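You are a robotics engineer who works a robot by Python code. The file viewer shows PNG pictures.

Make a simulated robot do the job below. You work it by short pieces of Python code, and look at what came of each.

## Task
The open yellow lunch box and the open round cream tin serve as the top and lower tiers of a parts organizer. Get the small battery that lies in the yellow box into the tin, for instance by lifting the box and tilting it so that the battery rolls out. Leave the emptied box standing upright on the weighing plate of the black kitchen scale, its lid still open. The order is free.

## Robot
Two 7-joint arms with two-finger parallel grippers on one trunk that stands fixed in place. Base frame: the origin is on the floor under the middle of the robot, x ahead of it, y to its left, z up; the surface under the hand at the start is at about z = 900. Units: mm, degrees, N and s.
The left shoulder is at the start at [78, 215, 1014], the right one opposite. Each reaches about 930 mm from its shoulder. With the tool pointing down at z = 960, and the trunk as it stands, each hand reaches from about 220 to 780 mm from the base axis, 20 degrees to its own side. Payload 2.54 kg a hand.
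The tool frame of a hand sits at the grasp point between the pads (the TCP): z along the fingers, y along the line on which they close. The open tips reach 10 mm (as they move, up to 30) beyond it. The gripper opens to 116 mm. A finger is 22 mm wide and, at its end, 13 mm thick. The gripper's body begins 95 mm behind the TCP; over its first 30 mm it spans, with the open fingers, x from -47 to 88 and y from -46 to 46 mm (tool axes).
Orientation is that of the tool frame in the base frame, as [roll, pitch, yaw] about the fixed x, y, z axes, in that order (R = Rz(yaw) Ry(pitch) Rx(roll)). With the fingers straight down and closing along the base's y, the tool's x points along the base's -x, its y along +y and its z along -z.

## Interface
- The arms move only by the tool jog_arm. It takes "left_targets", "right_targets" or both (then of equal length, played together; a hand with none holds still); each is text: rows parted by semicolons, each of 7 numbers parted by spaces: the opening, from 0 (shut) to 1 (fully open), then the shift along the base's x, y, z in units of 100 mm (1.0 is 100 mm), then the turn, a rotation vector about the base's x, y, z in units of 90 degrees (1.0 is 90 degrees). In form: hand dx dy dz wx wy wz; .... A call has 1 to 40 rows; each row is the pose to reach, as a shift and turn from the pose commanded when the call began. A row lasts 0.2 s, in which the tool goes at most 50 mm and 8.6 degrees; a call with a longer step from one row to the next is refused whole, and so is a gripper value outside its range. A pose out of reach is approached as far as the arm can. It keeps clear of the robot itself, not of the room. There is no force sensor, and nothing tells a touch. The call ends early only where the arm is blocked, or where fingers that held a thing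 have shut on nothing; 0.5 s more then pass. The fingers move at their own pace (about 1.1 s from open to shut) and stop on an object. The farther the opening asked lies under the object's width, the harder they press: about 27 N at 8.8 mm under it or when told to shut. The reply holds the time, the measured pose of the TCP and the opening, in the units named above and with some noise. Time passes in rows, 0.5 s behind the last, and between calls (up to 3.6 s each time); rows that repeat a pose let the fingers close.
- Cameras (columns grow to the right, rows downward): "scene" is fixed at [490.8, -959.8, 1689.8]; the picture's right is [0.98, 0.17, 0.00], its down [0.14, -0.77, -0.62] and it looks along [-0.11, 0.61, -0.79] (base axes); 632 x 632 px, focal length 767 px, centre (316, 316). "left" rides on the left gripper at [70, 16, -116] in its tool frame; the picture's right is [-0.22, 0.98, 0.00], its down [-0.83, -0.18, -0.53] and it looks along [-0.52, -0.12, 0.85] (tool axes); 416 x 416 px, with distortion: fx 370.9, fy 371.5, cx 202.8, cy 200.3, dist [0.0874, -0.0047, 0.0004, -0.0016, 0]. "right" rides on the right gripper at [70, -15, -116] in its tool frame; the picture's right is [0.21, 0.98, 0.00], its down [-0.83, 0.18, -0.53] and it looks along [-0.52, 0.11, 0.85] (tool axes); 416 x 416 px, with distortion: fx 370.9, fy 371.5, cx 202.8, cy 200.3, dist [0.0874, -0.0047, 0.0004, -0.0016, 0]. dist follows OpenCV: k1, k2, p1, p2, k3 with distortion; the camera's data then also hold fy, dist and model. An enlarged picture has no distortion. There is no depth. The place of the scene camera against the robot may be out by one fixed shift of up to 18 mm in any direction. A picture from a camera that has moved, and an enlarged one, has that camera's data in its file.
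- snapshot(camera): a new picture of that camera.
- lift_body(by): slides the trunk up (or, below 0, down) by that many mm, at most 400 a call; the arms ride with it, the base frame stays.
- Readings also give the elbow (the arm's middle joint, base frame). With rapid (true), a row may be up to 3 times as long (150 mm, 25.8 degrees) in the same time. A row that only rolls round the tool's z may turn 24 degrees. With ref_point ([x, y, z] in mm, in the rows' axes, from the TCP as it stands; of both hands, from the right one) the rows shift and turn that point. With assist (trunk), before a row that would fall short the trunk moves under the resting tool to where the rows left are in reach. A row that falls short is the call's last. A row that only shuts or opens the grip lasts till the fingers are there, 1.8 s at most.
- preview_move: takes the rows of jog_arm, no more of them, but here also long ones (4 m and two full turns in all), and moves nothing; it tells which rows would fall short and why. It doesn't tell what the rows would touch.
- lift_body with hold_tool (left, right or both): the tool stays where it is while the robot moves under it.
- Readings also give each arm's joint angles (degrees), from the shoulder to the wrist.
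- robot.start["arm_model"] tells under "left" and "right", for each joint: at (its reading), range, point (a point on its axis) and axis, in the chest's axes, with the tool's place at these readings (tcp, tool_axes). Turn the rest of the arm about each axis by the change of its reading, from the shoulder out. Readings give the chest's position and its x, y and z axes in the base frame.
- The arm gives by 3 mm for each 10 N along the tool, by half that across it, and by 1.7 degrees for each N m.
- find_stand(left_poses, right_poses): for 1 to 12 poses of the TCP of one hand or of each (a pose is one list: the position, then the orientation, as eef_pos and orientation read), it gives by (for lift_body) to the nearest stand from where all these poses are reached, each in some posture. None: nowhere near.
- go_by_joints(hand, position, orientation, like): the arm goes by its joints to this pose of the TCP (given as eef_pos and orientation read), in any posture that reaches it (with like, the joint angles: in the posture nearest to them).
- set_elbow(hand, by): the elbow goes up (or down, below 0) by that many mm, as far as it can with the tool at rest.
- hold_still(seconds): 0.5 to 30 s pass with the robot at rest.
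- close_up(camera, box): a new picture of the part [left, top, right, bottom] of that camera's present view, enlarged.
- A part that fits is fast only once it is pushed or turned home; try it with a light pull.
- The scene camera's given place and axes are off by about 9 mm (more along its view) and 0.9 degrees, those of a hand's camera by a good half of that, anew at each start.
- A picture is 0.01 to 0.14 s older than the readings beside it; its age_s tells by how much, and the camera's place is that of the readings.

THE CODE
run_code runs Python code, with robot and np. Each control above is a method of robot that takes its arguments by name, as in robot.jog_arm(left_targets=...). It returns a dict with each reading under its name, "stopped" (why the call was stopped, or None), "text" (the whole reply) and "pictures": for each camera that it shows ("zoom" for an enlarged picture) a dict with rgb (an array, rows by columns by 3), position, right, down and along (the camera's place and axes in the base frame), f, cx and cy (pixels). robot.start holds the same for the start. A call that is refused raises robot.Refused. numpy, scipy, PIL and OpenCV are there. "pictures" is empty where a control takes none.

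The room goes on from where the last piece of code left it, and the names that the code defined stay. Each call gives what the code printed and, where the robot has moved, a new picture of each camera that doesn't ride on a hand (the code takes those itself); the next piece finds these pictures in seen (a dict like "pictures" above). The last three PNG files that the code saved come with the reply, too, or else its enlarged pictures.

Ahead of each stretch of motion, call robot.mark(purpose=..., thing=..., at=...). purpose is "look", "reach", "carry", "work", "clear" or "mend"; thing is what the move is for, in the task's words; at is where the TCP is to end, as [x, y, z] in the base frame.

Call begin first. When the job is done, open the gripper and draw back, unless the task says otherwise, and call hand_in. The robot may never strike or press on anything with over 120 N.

Request:
begin()

```text
The code runs in /workdir/runs/start0.
t: 0.0
left_eef_pos: [407.5, -0.1, 1238.0]
left_orientation: [-180.0, 0.0, -180.0]
left_finger_gap: 116.2
left_joint angles: [150.0, 10.5, -100.2, 64.6, -35.0, 115.2, -118.3]
left_elbow: [255.8, 258.9, 1315.2]
right_eef_pos: [320.4, -424.4, 1222.0]
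right_orientation: [-179.9, 0.0, 180.0]
right_finger_gap: 115.9
right_joint angles: [146.2, -17.6, 82.7, 82.1, 35.0, 115.2, 98.5]
right_elbow: [264.3, -132.4, 1294.6]
trunk travel left (down, up): [-250.0, 39.0]
chest position: [47.1, -1.3, 1013.2]
chest axes: [[1.0, 0.0, 0.0], [0.0, 1.0, 0.0], [0.0, 0.0, 1.0]]
at 0 s; pictures: scene
```

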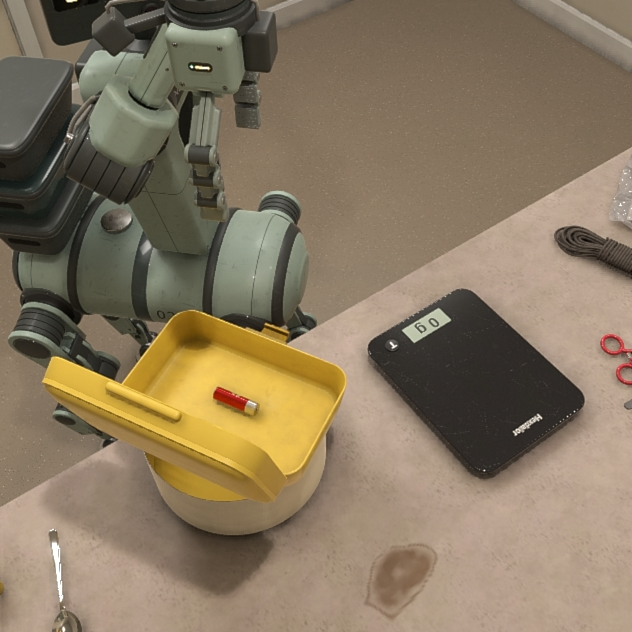

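```python
from PIL import Image
print(robot.start.keys())
print({k:v for k,v in robot.start.items() if k not in('pictures',)})
S=robot.start['pictures']['scene']
print({k:v for k,v in S.items() if k!='rgb'})
z=robot.close_up(camera='scene',box=[30,260,370,600])
Z0=z['pictures']['zoom']; print({k:v for k,v in Z0.items() if k!='rgb'}, Z0['rgb'].shape)
Image.fromarray(Z0['rgb']).save('z0.png')
r=robot.snapshot(camera='right'); R0=r['pictures']['right']; print({k:v for k,v in R0.items() if k!='rgb'})
Image.fromarray(R0['rgb']).resize((832,832),Image.LANCZOS).save('r0.png')
r=robot.snapshot(camera='left'); L0=r['pictures']['left']; print({k:v for k,v in L0.items() if k!='rgb'})
Image.fromarray(L0['rgb']).resize((832,832),Image.LANCZOS).save('l0.png')
```

```text
dict_keys(['stopped', 'text', 't', 'left_eef_pos', 'left_orientation', 'left_finger_gap', 'left_joint angles', 'left_elbow', 'right_eef_pos', 'right_orientation', 'right_finger_gap', 'right_joint angles', 'right_elbow', 'trunk travel left (down, up)', 'chest position', 'chest axes', 'pictures', 'arm_model'])
{'stopped': None, 'text': 't: 0.0\nleft_eef_pos: [407.5, -0.1, 1238.0]\nleft_orientation: [-180.0, 0.0, -180.0]\nleft_finger_gap: 116.2\nleft_joint angles: [150.0, 10.5, -100.2, 64.6, -35.0, 115.2, -118.3]\nleft_elbow: [255.8, 258.9, 1315.2]\nright_eef_pos: [320.4, -424.4, 1222.0]\nright_orientation: [-179.9, 0.0, 180.0]\nright_finger_gap: 115.9\nright_joint angles: [146.2, -17.6, 82.7, 82.1, 35.0, 115.2, 98.5]\nright_elbow: [264.3, -132.4, 1294.6]\ntrunk travel left (down, up): [-250.0, 39.0]\nchest position: [47.1, -1.3, 1013.2]\nchest axes: [[1.0, 0.0, 0.0], [0.0, 1.0, 0.0], [0.0, 0.0, 1.0]]', 't': 0.0, 'left_eef_pos': [407.5, -0.1, 1238.0], 'left_orientation': [-180.0, 0.0, -180.0], 'left_finger_gap': 116.2,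 'left_joint angles': [150.0, 10.5, -100.2, 64.6, -35.0, 115.2, -118.3], 'left_elbow': [255.8, 258.9, 1315.2], 'right_eef_pos': [320.4, -424.4, 1222.0], 'right_orientation': [-179.9, 0.0, 180.0], 'right_finger_gap': 115.9, 'right_joint angles': [146.2, -17.6, 82.7, 82.1, 35.0, 115.2, 98.5], 'right_elbow': [264.3, -132.4, 1294.6], 'trunk travel left (down, up)': [-250.0, 39.0], 'chest position': [47.1, -1.3, 1013.2], 'chest axes': [[1.0, 0.0, 0.0], [0.0, 1.0, 0.0], [0.0, 0.0, 1.0]], 'arm_model': {'left': {'at': [150.03, 10.48, -100.16, 64.63, -35.01, 115.16, -118.26], 'range': [[-66.0, 170.0], [-23.0, 147.0], [-147.0, 147.0], [2.0, 144.0], [-164.0, 164.0], [-115.0, 115.0], [-172.0, 172.0]], 'point': [[30.0, 150.6, 0.0], [30.0, 215.0, 0.0], [81.6, 234.1, 89.4], [206.8, 259.3, 299.5], [260.3, 184.2, 360.6], [359.6, 0.0, 459.0], [359.6, 0.0, 404.0]], 'axis': [[0.0, -1.0, 0.0], [-0.8663, 0.0, 0.4995], [-0.4912, -0.1819, -0.8518], [0.8367, 0.1735, -0.5195], [-0.4294, 0.7966, -0.4255], [0.8803, 0.4743, -0.0004], [0.0002, 0.0005, 1.0]], 'slides': [False, False, False, False, False, False, False], 'tcp': [359.5, -0.1, 224.0], 'tool_axes': [[-1.0, -0.0009, 0.0002], [-0.0009, 1.0, -0.0005], [-0.0002, -0.0005, -1.0]]}, 'right': {'at': [146.24, -17.56, 82.74, 82.06, 35.03, 115.16, 98.5], 'range': [[-66.0, 170.0], [-23.0, 147.0], [-147.0, 147.0], [2.0, 144.0], [-164.0, 164.0], [-115.0, 115.0], [-172.0, 172.0]], 'point': [[30.0, -150.6, 0.0], [30.0, -215.0, 0.0], [85.6, -183.3, 83.2], [216.7, -128.3, 283.8], [241.6, -217.1, 344.9], [272.5, -424.0, 443.3], [272.5, -424.0, 388.3]], 'axis': [[0.0, -1.0, 0.0], [0.8314, 0.0, -0.5557], [0.5298, 0.3018, 0.7926], [0.8459, -0.1205, -0.5196], [0.1338, -0.895, 0.4255], [0.989, 0.1479, -0.0001], [0.0, -0.0004, -1.0]], 'slides': [False, False, False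, False, False, False, False], 'tcp': [272.5, -424.1, 208.3], 'tool_axes': [[-1.0, 0.0, 0.0], [0.0, 1.0, -0.0004], [0.0, -0.0004, -1.0]]}}}
{'position': array([ 490.8, -959.8, 1689.8]), 'right': array([0.985 , 0.1727, 0.    ]), 'down': array([ 0.1358, -0.7747, -0.6175]), 'along': array([-0.1066,  0.6082, -0.7866]), 'f': 767.0, 'cx': 316.0, 'cy': 316.0, 'age_s': 0.081}
{'position': array([ 490.8, -959.8, 1689.8]), 'right': array([0.985 , 0.1727, 0.    ]), 'down': array([ 0.1358, -0.7747, -0.6175]), 'along': array([-0.1066,  0.6082, -0.7866]), 'f': 1425.7, 'cx': 531.6, 'cy': 104.1, 'age_s': 0.081} (632, 632, 3)
{'position': array([ 250.9, -438.1, 1337. ]), 'right': array([-2.155e-01,  9.765e-01,  2.000e-04]), 'down': array([0.8267, 0.1824, 0.5323]), 'along': array([ 0.5197,  0.1149, -0.8465]), 'f': 370.9, 'cx': 202.8, 'cy': 200.3, 'fy': 371.5, 'dist': array([ 0.0874, -0.0047,  0.0004, -0.0016,  0.    ]), 'model': 'radial', 'age_s': 0.033}
{'position': array([ 338.2,   16.7, 1354.9]), 'right': array([ 2.127e-01,  9.771e-01, -8.000e-04]), 'down': array([ 0.8265, -0.1795,  0.5335]), 'along': array([ 0.5212, -0.1141, -0.8458]), 'f': 370.9, 'cx': 202.8, 'cy': 200.3, 'fy': 371.5, 'dist': array([ 0.0874, -0.0047,  0.0004, -0.0016,  0.    ]), 'model': 'radial', 'age_s': 0.049}
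at 0 s; pictures: z0.png, r0.png, l0.png
```

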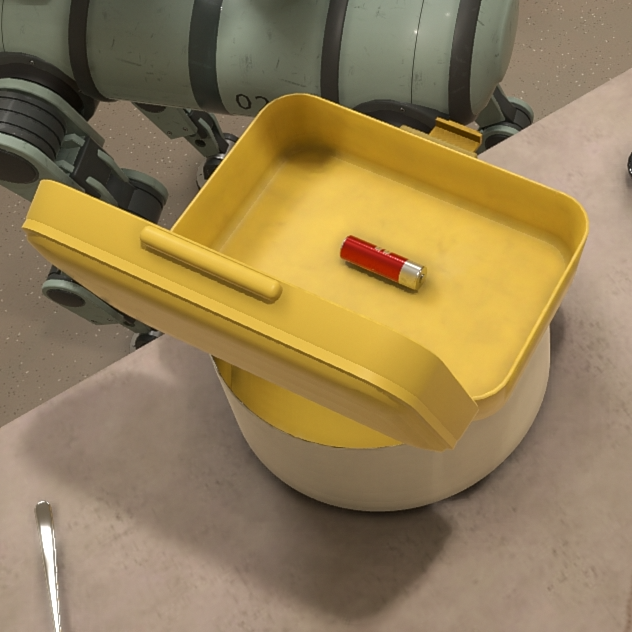

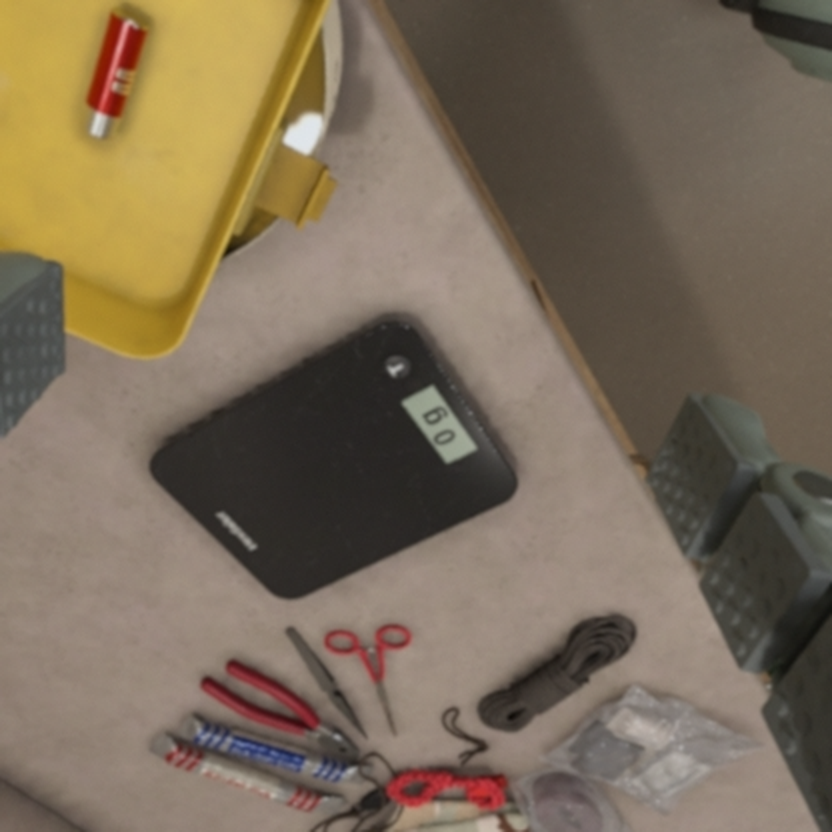

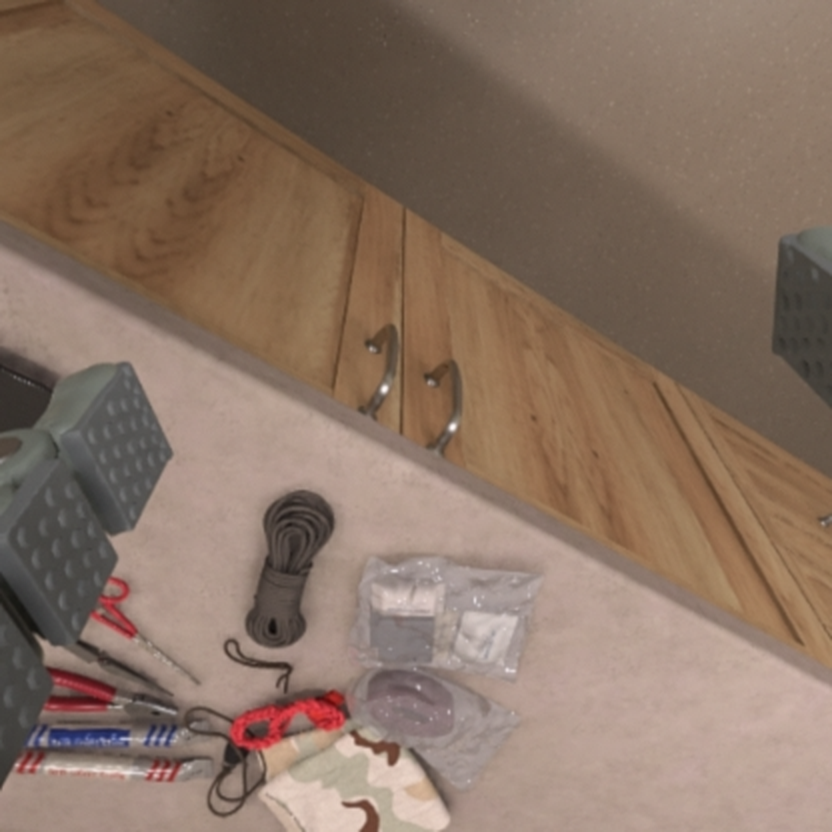

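```python
import cv2
from scipy.spatial.transform import Rotation as Rot
np.set_printoptions(precision=1,suppress=True)
def ray(C,u,v):
    if 'dist' in C and C.get('dist') is not None:
        K=np.array([[C['f'],0,C['cx']],[0,C.get('fy',C['f']),C['cy']],[0,0,1]])
        x,y=cv2.undistortPoints(np.array([[[u,v]]],float),K,np.array(C['dist']))[0,0]
    else: x,y=(u-C['cx'])/C['f'],(v-C['cy'])/C.get('fy',C['f'])
    d=C['along']+x*C['right']+y*C['down']
    return np.array(C['position'],float),d/np.linalg.norm(d)
def onz(C,u,v,z):
    o,d=ray(C,u,v); return o+d*(z-o[2])/d[2]
def proj(C,P):
    P=np.atleast_2d(P)-C['position']
    x=P@C['right']/(P@C['along']); y=P@C['down']/(P@C['along'])
    if 'dist' in C and C.get('dist') is not None:
        k1,k2,p1,p2,k3=C['dist']; r2=x*x+y*y; s=1+k1*r2+k2*r2*r2+k3*r2**3
        x,y=x*s+2*p1*x*y+p2*(r2+2*x*x), y*s+p1*(r2+2*y*y)+2*p2*x*y
    return np.stack([C['f']*x+C['cx'],C.get('fy',C['f'])*y+C['cy']],1)
def tri(*obs):
    A=np.zeros((3,3));b=np.zeros(3);rs=[ray(*o) for o in obs]
    for o,d in rs:
        M=np.eye(3)-np.outer(d,d);A+=M;b+=M@o
    p=np.linalg.solve(A,b)
    return p,[round(float(np.linalg.norm(np.cross(p-o,d))),1) for o,d in rs]
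print('bat red end',tri((Z0,346,248),(R0,129/2,20/2)))
print('bat silver end',tri((Z0,421,278),(R0,99/2,134/2)))
print('button',tri((S,391.5,344.5),(R0,397/2,367/2)))
print('disp',tri((S,401.5,328),(R0,402/2,402/2)),tri((S,401.5,328),(R0,432/2,385/2)))
print('disp',tri((S,439,307.5),(R0,477/2,449/2)))
print('disp',tri((S,451,321.5),(R0,447/2,464/2)))
print('disp',tri((S,413,343),(R0,402/2,402/2)))
print('logo',tri((S,527,425),(R0,236/2,531/2)))
print('latch',tri((Z0,438,119),(R0,330/2,170/2)),tri((Z0,481,134),(R0,306/2,226/2)))
print('corner',tri((Z0,581,207),(R0,165/2,353/2)))
zs=[]
for cam,box,n in [('scene',[340,260,600,520],'a'),('right',[0,0,210,210],'b'),('scene',[200,280,360,440],'c')]:
    Z=robot.close_up(camera=cam,box=box)['pictures']['zoom']; zs.append(Z); print(Z['rgb'].shape)
    Image.fromarray(Z['rgb']).resize((948,948) if cam=='scene' else (832,832),Image.LANCZOS).save(n+'.png')
```

```text
bat red end (array([ 308.9, -540.8,  989.5]), [0.6, 0.6])
bat silver end (array([ 356.5, -553.3,  990.4]), [0.9, 0.9])
button (array([ 485.7, -391.4,  917. ]), [1.0, 1.0])
disp (array([ 494.7, -385.7,  944.8]), [1.7, 1.7]) (array([ 494.6, -365.4,  917.9]), [2.1, 2.1])
disp (array([ 539.2, -322.3,  916.1]), [1.8, 1.8])
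disp (array([ 556.8, -339.9,  914.2]), [0.8, 0.8])
disp (array([ 512.2, -382.5,  914.9]), [0.6, 0.6])
logo (array([ 651.9, -478.6,  915.3]), [2.3, 2.3])
latch (array([ 344.7, -451.4, 1005.5]), [0.5, 0.5]) (array([ 372.2, -458. , 1005.1]), [0.2, 0.2])
corner (array([ 440.9, -512.8, 1024.7]), [0.3, 0.3])
(632, 632, 3)
(416, 416, 3)
(632, 632, 3)
at 0 s; pictures: a.png, b.png, c.png
```

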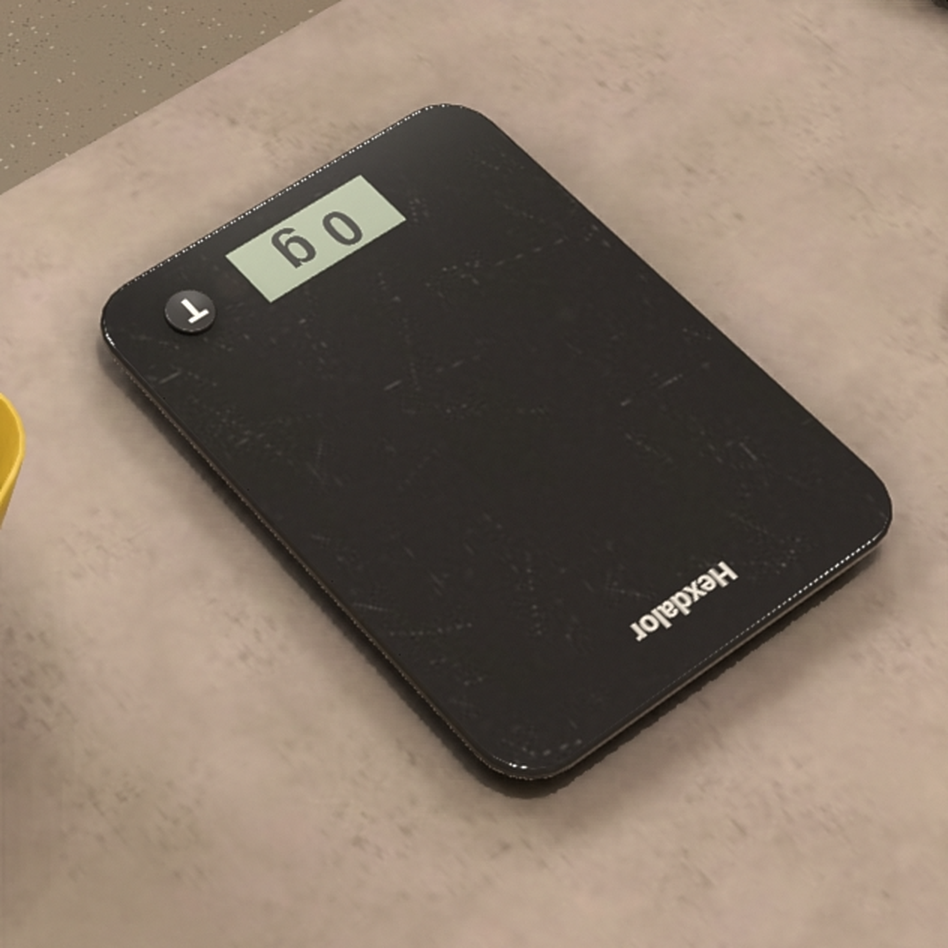

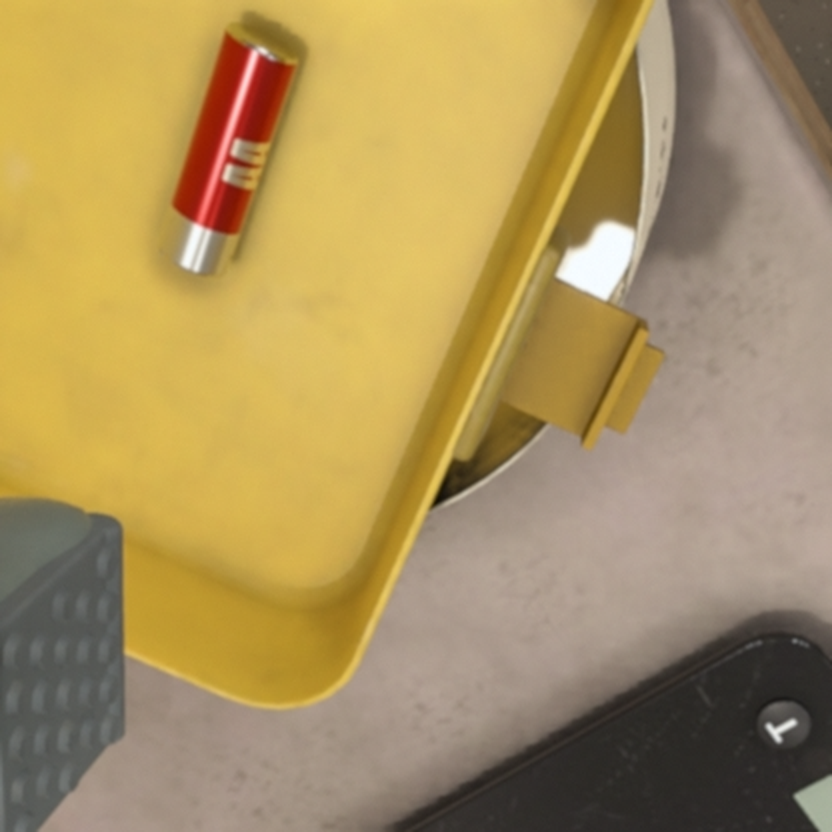

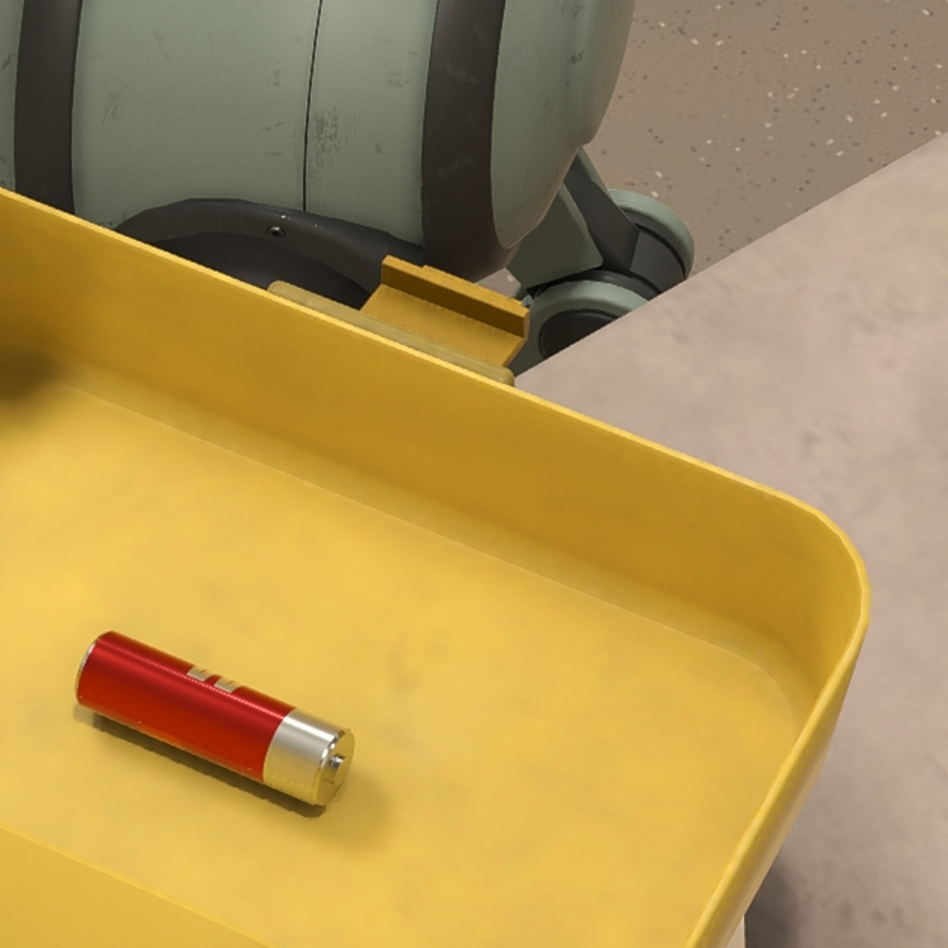

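```python
Za,Zb,Zc=zs
def ortho(C,z,x0,x1,y0,y1,s=2.0,grid=50):
    xs=np.arange(x0,x1,1/s); ys=np.arange(y1,y0,-1/s)
    X,Y=np.meshgrid(xs,ys); P=np.stack([X.ravel(),Y.ravel(),np.full(X.size,z)],1)
    uv=proj(C,P).astype(np.float32)
    im=cv2.remap(np.ascontiguousarray(C['rgb']),uv[:,0].reshape(X.shape),uv[:,1].reshape(X.shape),cv2.INTER_CUBIC)
    for x in range(int(np.ceil(x0/grid)*grid),int(x1),grid):
        c=int((x-x0)*s); cv2.line(im,(c,0),(c,im.shape[0]),(0,200,255),1); cv2.putText(im,str(x),(c+2,12),0,0.45,(0,255,255),1)
    for y in range(int(np.ceil(y0/grid)*grid),int(y1),grid):
        r=int((y1-y)*s); cv2.line(im,(0,r),(im.shape[1],r),(0,200,255),1); cv2.putText(im,str(y),(2,r-2),0,0.45,(0,255,255),1)
    return im
a=ortho(Z0,1025,190,490,-700,-400,2.5); b=ortho(R0,1025,190,490,-700,-400,2.5)
Image.fromarray(np.hstack([a,b])).save('a.png')
a=ortho(Za,915,430,750,-570,-250,2.5); b=ortho(R0,915,430,750,-570,-250,2.5)
Image.fromarray(np.hstack([a,b])).save('b.png')
Zd=robot.close_up(camera='scene',box=[30,300,300,570])['pictures']['zoom']
Image.fromarray(Zd['rgb']).resize((1264,1264),Image.LANCZOS).save('c.png')
```

```text
at 0 s; pictures: a.png, b.png, c.png
```

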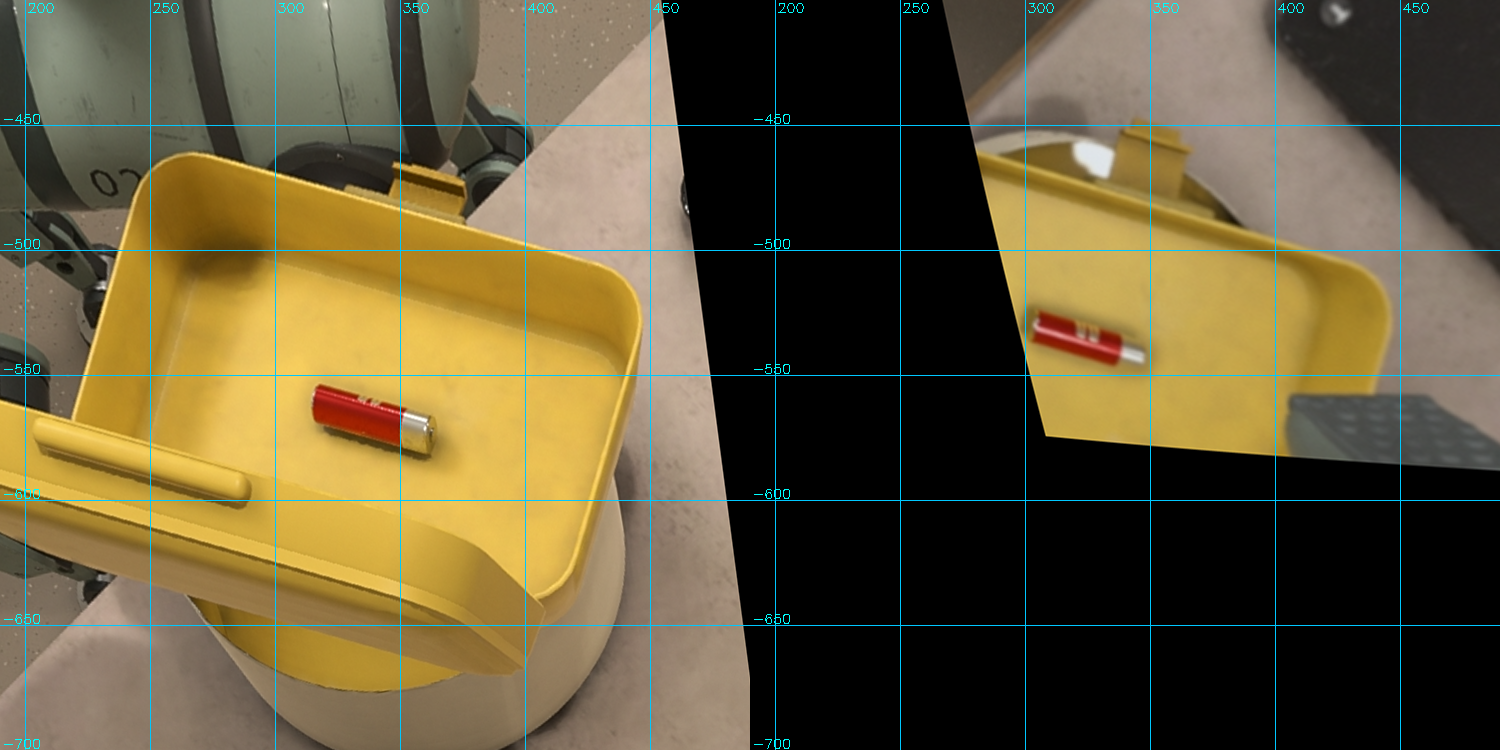

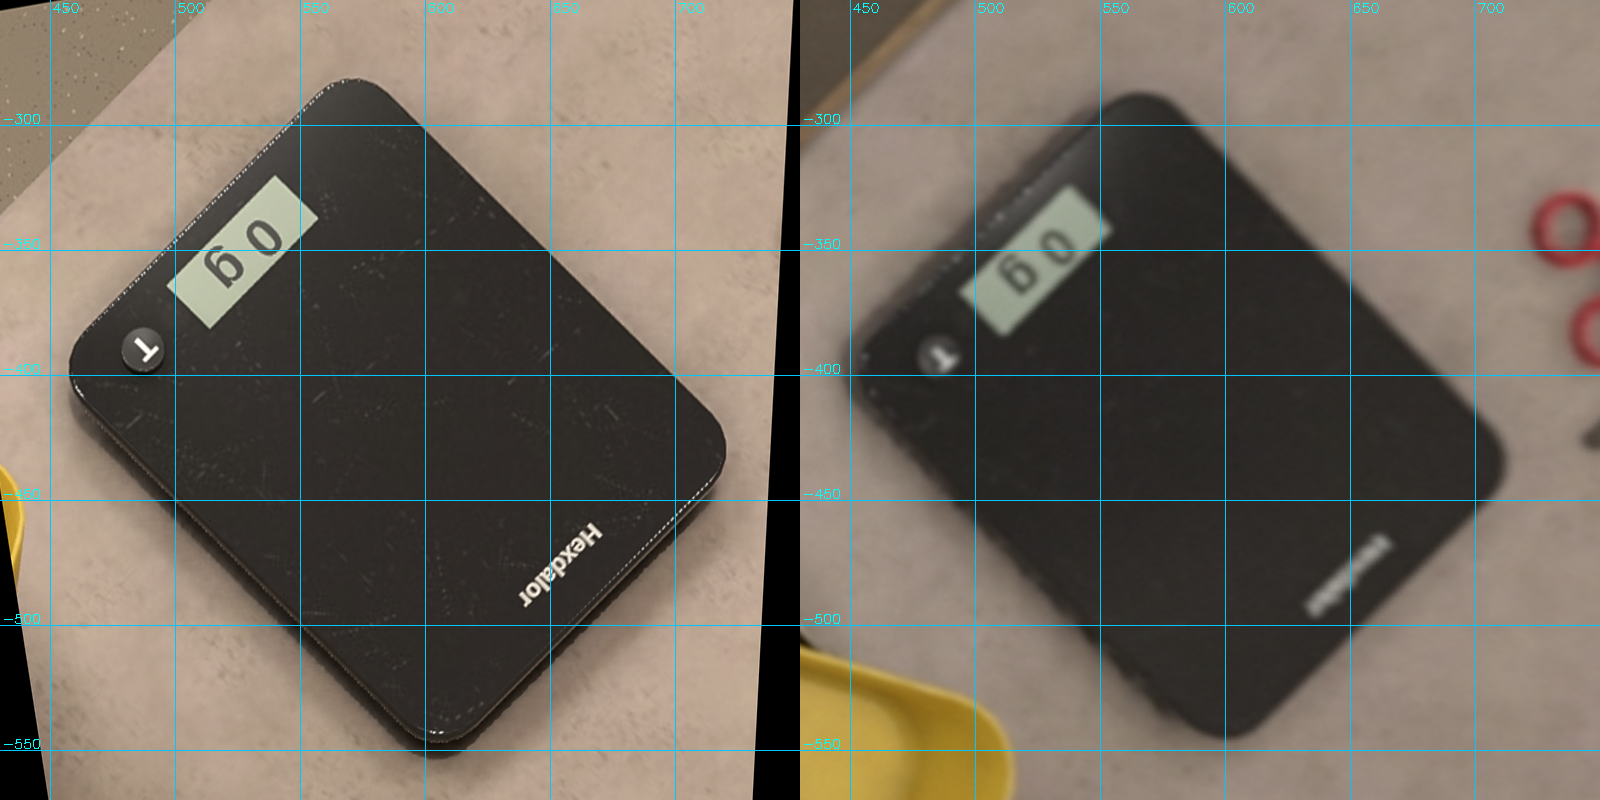

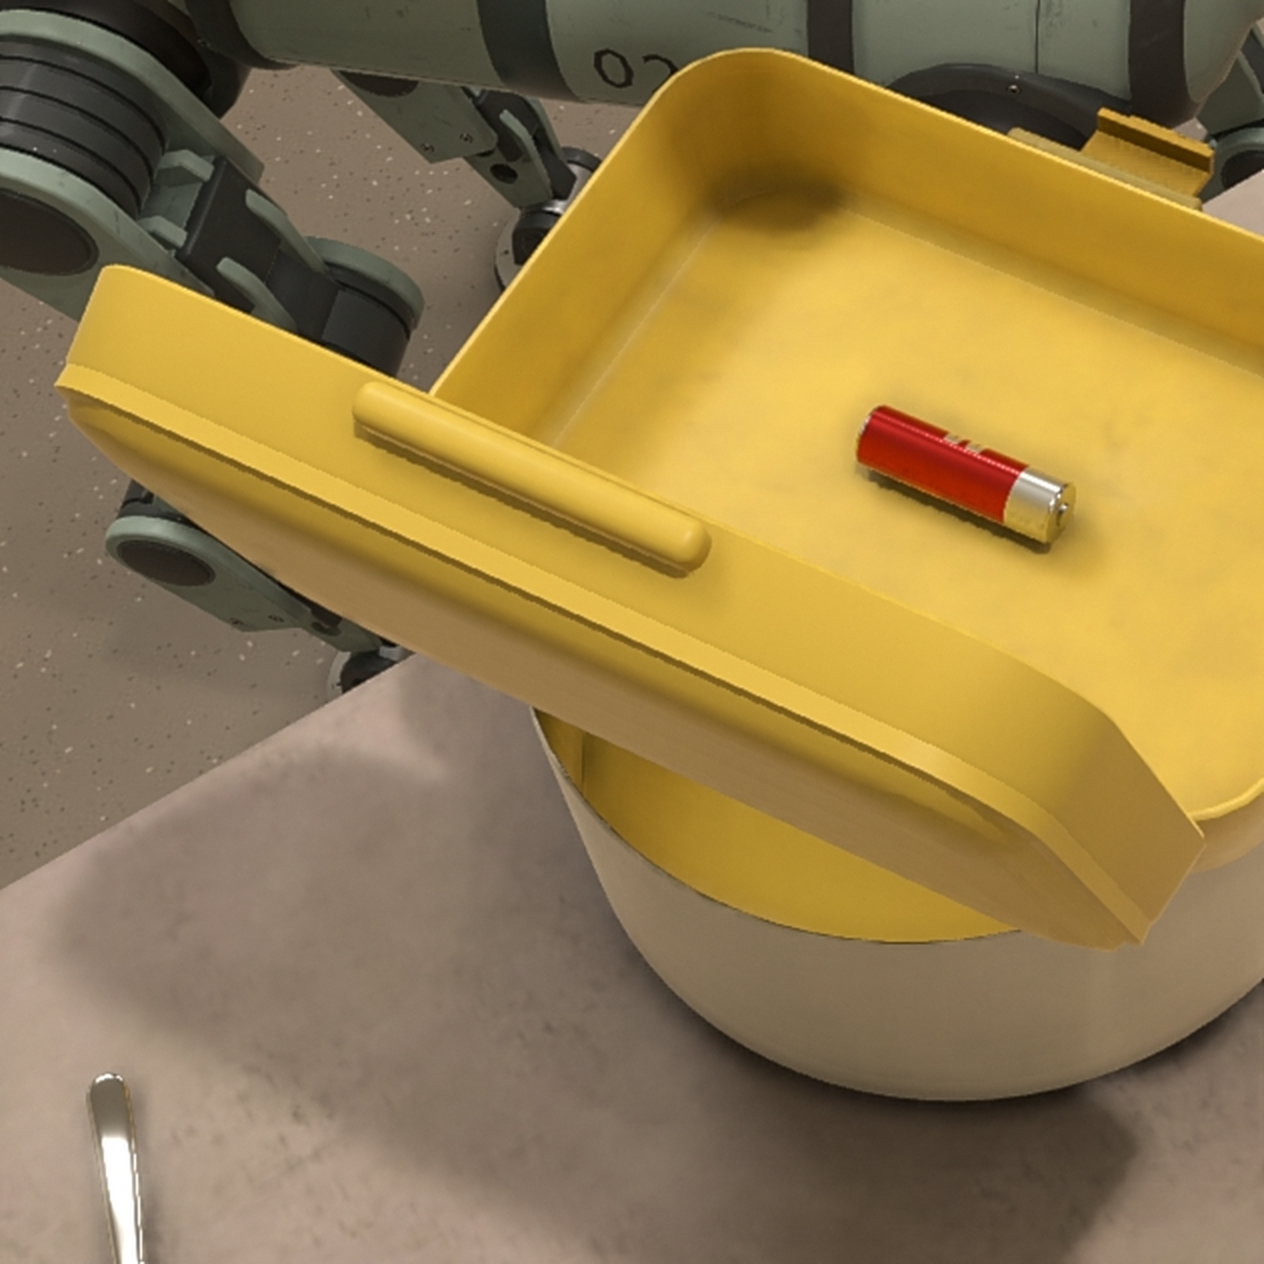

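```python
ang=np.radians(-14.7); U=np.array([np.cos(ang),np.sin(ang),0]); V=np.array([-np.sin(ang),np.cos(ang),0]); Zh=np.array([0,0,1.])
C0=np.array([332,-548,0.])
def o2w(px,py): return np.array([190+px/2.5,-400-py/2.5,1025])
def bc(p): return np.array([(p-C0)@U,(p-C0)@V,p[2]])
for n,p in [('front',(230,161)),('front',(590,258)),('near',(131,205)),('near',(73,418)),('far',(638,345)),('far',(580,560)),('corner',(540,598))]:
    print(n,bc(o2w(*p)))
def onplane(C,u,v,p0,n):
    o,d=ray(C,u,v); return o+d*((p0-o)@n)/(d@n)
print('lid bead',bc(onplane(Zd,533/2,475/2,C0,U)))
print('lid rim',bc(onplane(Zd,548/2,446/2,C0,U)))
print('lid top',bc(onplane(Zd,490/2,560/2,C0,U)))
def circ(P):
    P=np.array(P)[:,:2]; A=np.c_[2*P,np.ones(len(P))]; s=np.linalg.lstsq(A,(P**2).sum(1),rcond=None)[0]; r=np.sqrt(s[2]+s[0]**2+s[1]**2); return s[:2],r,np.linalg.norm(P-s[:2],axis=1)-r
for z in (975,980,985):
    P=[onz(Zd,u/2,v/2,z) for u,v in [(533,712),(580,800),(680,882),(800,929),(900,942),(1010,932)]]+[onz(Zb,u/2,v/2,z) for u,v in [(640,60),(644,180),(628,290),(540,432),(440,507)]]
    print(z,circ(P))
print(circ([onz(Z0,u,v,900) for u,v in [(250,440),(290,487),(380,511),(450,497),(510,452),(545,390)]]))
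Ze=robot.close_up(camera='scene',box=[260,380,366,486])['pictures']['zoom']
Image.fromarray(Ze['rgb']).resize((948,948),Image.LANCZOS).save('a.png')
Zf=robot.close_up(camera='scene',box=[130,20,350,240])['pictures']['zoom']
Image.fromarray(Zf['rgb']).resize((948,948),Image.LANCZOS).save('b.png')
a=ortho(Z0,983,190,490,-680,-380,2.5); b=ortho(R0,983,190,490,-680,-380,2.5)
Image.fromarray(np.hstack([a,b])).save('c.png')
```

```text
front [ -69.6   68.2 1025. ]
front [  79.6   67.2 1025. ]
near [-103.4   41.1 1025. ]
near [-104.2  -47.2 1025. ]
far [ 107.    38.4 1025. ]
far [ 106.3  -50.7 1025. ]
corner [  94.7  -69.4 1025. ]
lid bead [  -0.  -122.4 1170.3]
lid rim [  -0.  -117.2 1171.9]
lid top [  -0.  -137.3 1165.2]
975 (array([ 328.9, -556.8]), np.float64(98.94234256353784), array([ 0.3,  1.1,  0.2, -0.3, -0.5, -0.9, -0.7, -1. ,  0.4,  0.1,  1.2]))
980 (array([ 328.9, -557.7]), np.float64(99.61125988161936), array([-0.8,  0.5,  0.2,  0.1,  0.1, -0.1,  0.1, -0.3,  0.8, -0.4, -0.1]))
985 (array([ 329. , -558.7]), np.float64(100.31393406879775), array([-1.9, -0.1,  0.2,  0.4,  0.7,  0.6,  0.9,  0.4,  1.1, -0.9, -1.5]))
(array([ 332.6, -562.1]), np.float64(96.80634379543635), array([-0.8,  1.1, -0.2,  0.1, -0.9,  0.7]))
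at 0 s; pictures: a.png, b.png, c.png
```

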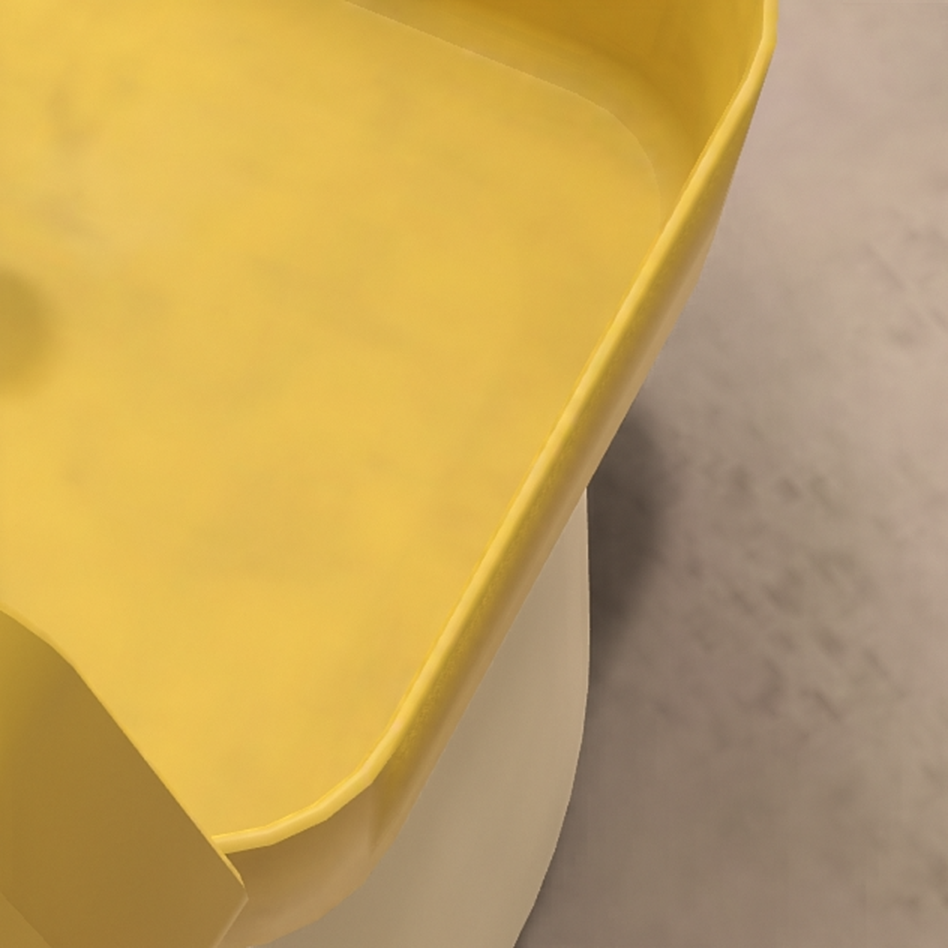

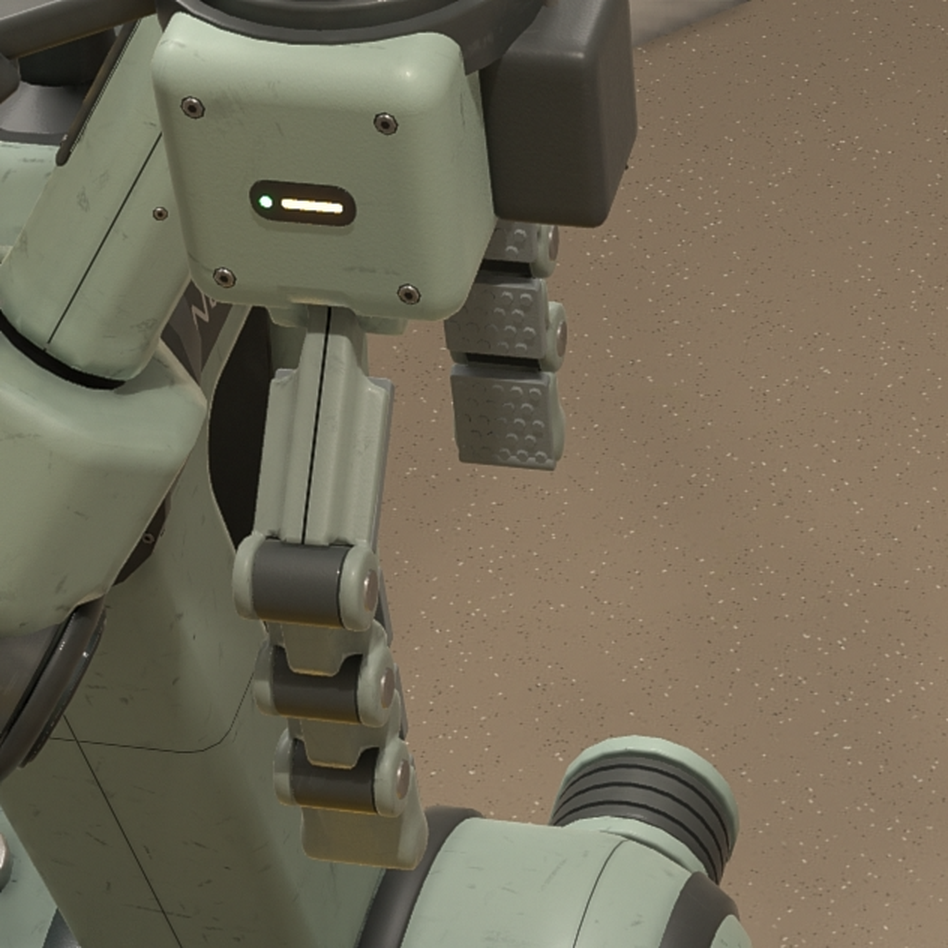

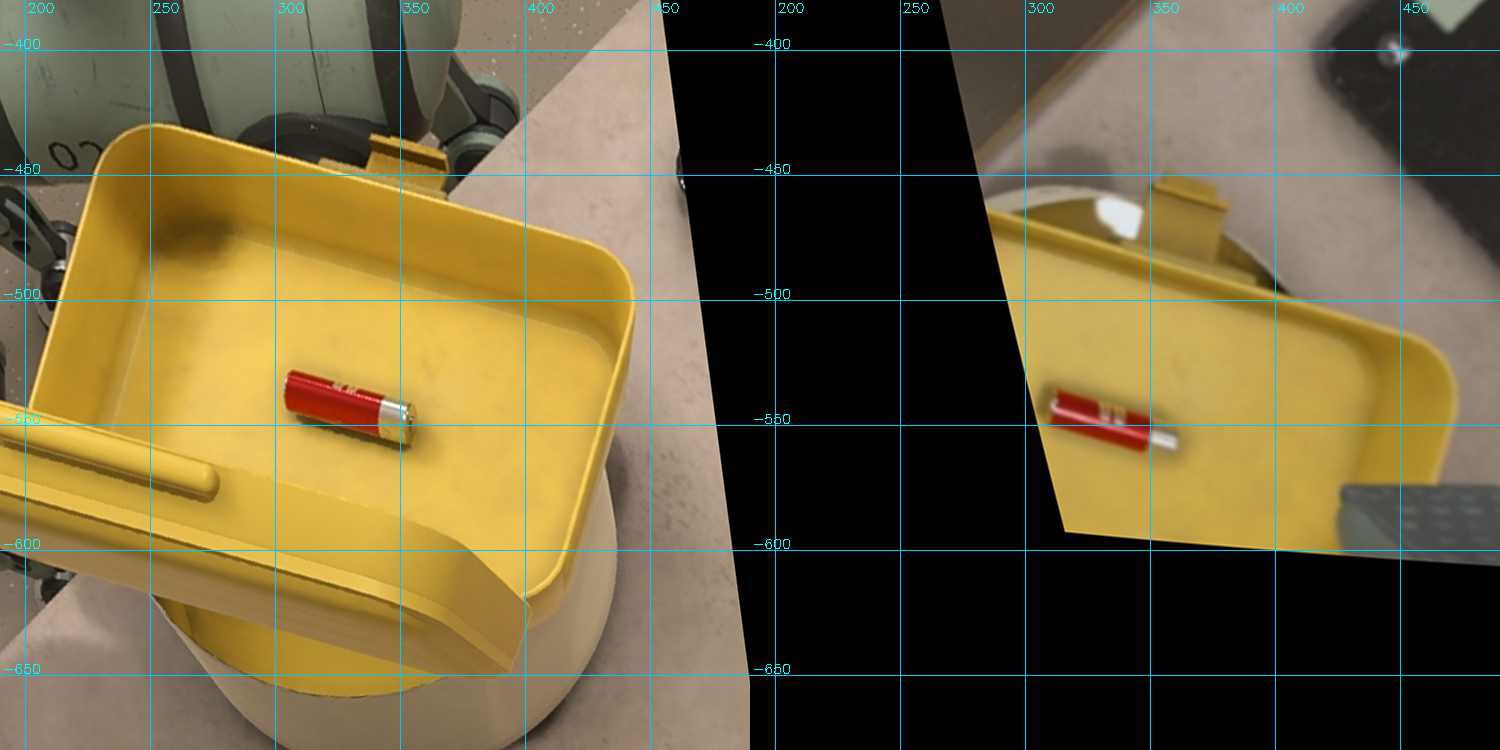

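```python
from scipy.spatial.transform import Slerp
cmd={'p':np.array([320.4,-424.4,1222.0]),'R':Rot.from_euler('xyz',[180,0,180],degrees=True),'g':1.0}
def Rwall(Vv,t):
    t=np.radians(t); z=-np.cos(t)*Zh-np.sin(t)*Vv; x=-np.cos(t)*Vv+np.sin(t)*Zh
    return Rot.from_matrix(np.c_[x,np.cross(z,x),z])
def rows(tr):
    out=[]
    for p,R,g in tr:
        w=(R*cmd['R'].inv()).as_rotvec(degrees=True)/90; d=(p-cmd['p'])/100
        out.append(' '.join('%.4f'%v for v in [g,*d,*w]))
    return '; '.join(out)
def ss(s): s=np.clip(s,0,1); return s*s*(3-2*s)
def slerp(Ra,Rb,s): return Rot.from_rotvec((Rb*Ra.inv()).as_rotvec()*s)*Ra
def bez(P,s):
    P=[np.array(p,float) for p in P]
    while len(P)>1: P=[a+(b-a)*s for a,b in zip(P[:-1],P[1:])]
    return P[0]
def path(p,R=None,g=None,n=10,via=(),rwin=(0,1),gwin=(0,1)):
    R=cmd['R'] if R is None else R; g=cmd['g'] if g is None else g; tr=[]
    for i in range(1,n+1):
        t=i/n
        tr.append((bez([cmd['p'],*via,p],ss(t)),slerp(cmd['R'],R,ss((t-rwin[0])/(rwin[1]-rwin[0]))),cmd['g']+(g-cmd['g'])*np.clip((t-gwin[0])/(gwin[1]-gwin[0]),0,1)))
    return tr
def steps(tr):
    a=[(cmd['p'],cmd['R'],0)]+tr
    return max(np.linalg.norm(y[0]-x[0]) for x,y in zip(a,a[1:])),max(np.degrees((y[1]*x[1].inv()).magnitude()) for x,y in zip(a,a[1:]))
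def go(tr):
    global last
    r=robot.jog_arm(right_targets=rows(tr)); last=r
    if r['stopped'] is None: cmd.update(p=tr[-1][0].copy(),R=tr[-1][1],g=tr[-1][2])
    print('stopped',r['stopped'],'| cmd',cmd['p'],cmd['R'].as_euler('xyz',degrees=True))
    print('\n'.join(l for l in r['text'].split('\n') if not l.startswith('left')))
    return r
def W(u,v,z): return C0+u*U+v*V+z*Zh
Rg=Rwall(V,22); pg=W(-103,-30,1015); ppre=pg-Rg.as_matrix()[:,2]*70
A=np.array([1,-1,0])/2**.5; B=np.array([1,1,0])/2**.5; Cs=np.array([586,-415,0.])
Cb=Cs+24*A+8*B
Rp=Rwall(B,22); pp=Cb-104.5*A-30*B+950*Zh
Rb=Rwall(A,0)
tr=[(ppre,Rg,.3),(pg,Rg,.3),(pg+30*Zh,Rg,.3),(pp+90*Zh,Rp,.3),(pp,Rp,.3),(pp+70*Zh,Rp,.3),(Cb+1020*Zh,Rb,.3),(Cb+945*Zh,Rb,.3),(Cb+1100*Zh,Rb,.3),(np.array([329,-558,1050.]),Rb,.3),(np.array([329,-558,935.]),Rb,.3)]
print(robot.preview_move(right_targets=rows(tr))['text'])
tr=path(ppre,Rg,0.3,n=15,via=[ppre+np.array([15,45,90])]); print(steps(tr),ppre)
print(robot.preview_move(right_targets=rows(tr)))
```

```text
right hand would fall short: row 1, 4, 5, 6, 9 (row 1: the arm would meet the robot's body; short by 134.0 mm and 54.0 degrees; another posture of the arm reaches the last pose; with assist the robot looks for a place from which the rows are in reach)
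(np.float64(19.550299207251523), np.float64(7.7872784794074885)) [ 231.4 -525.5 1079.9]
{'stopped': None, 'text': 'every row is in reach', 'every row is in reach': '', 'pictures': {}}
at 0 s; pictures: scene
```

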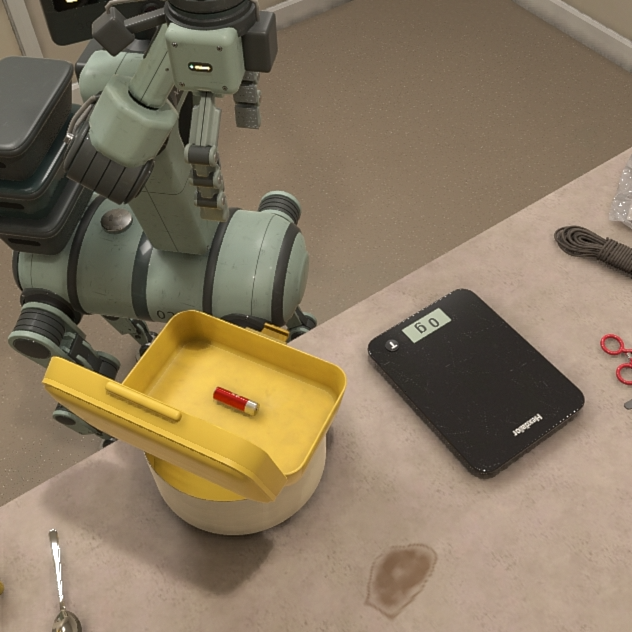

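```python
tin=np.array([329,-558,0.])
for tilt in (22,28):
    Rg=Rwall(V,tilt); pg=W(-103,-30,1015); ppre=pg-Rg.as_matrix()[:,2]*70; Rp=Rwall(B,tilt)
    tr0=path(ppre,Rg,0.3,n=15,via=[ppre+np.array([15,45,90])])
    rest=[(pg,Rg,.3),(pg+30*Zh,Rg,.3),((pg+30*Zh+pp+90*Zh)/2,slerp(Rg,Rp,.5),.3),(pp+90*Zh,Rp,.3),(pp,Rp,.3),(pp+70*Zh,Rp,.3),(Cb+1020*Zh,Rb,.3),(Cb+945*Zh,Rb,.3),(Cb+1050*Zh,Rb,.3),(np.array([450,-360,1050.]),Rb,.3),(tin+1050*Zh,Rb,.3),(tin+935*Zh,Rb,.3)]
    print(tilt,robot.preview_move(right_targets=rows(tr0+rest))['text'])
```

```text
22 right hand would fall short: row 19, 20, 21, 25 (row 19: joint 2, 6 at its end (1 is at the shoulder); short by 42.0 mm and 4.0 degrees; another posture of the arm reaches the last pose; with assist the robot looks for a place from which the rows are in reach)
28 right hand would fall short: row 19, 20, 21, 25 (row 19: joint 2, 6 at its end (1 is at the shoulder); short by 42.0 mm and 4.0 degrees; another posture of the arm reaches the last pose; with assist the robot looks for a place from which the rows are in reach)
at 0 s; pictures: scene
```

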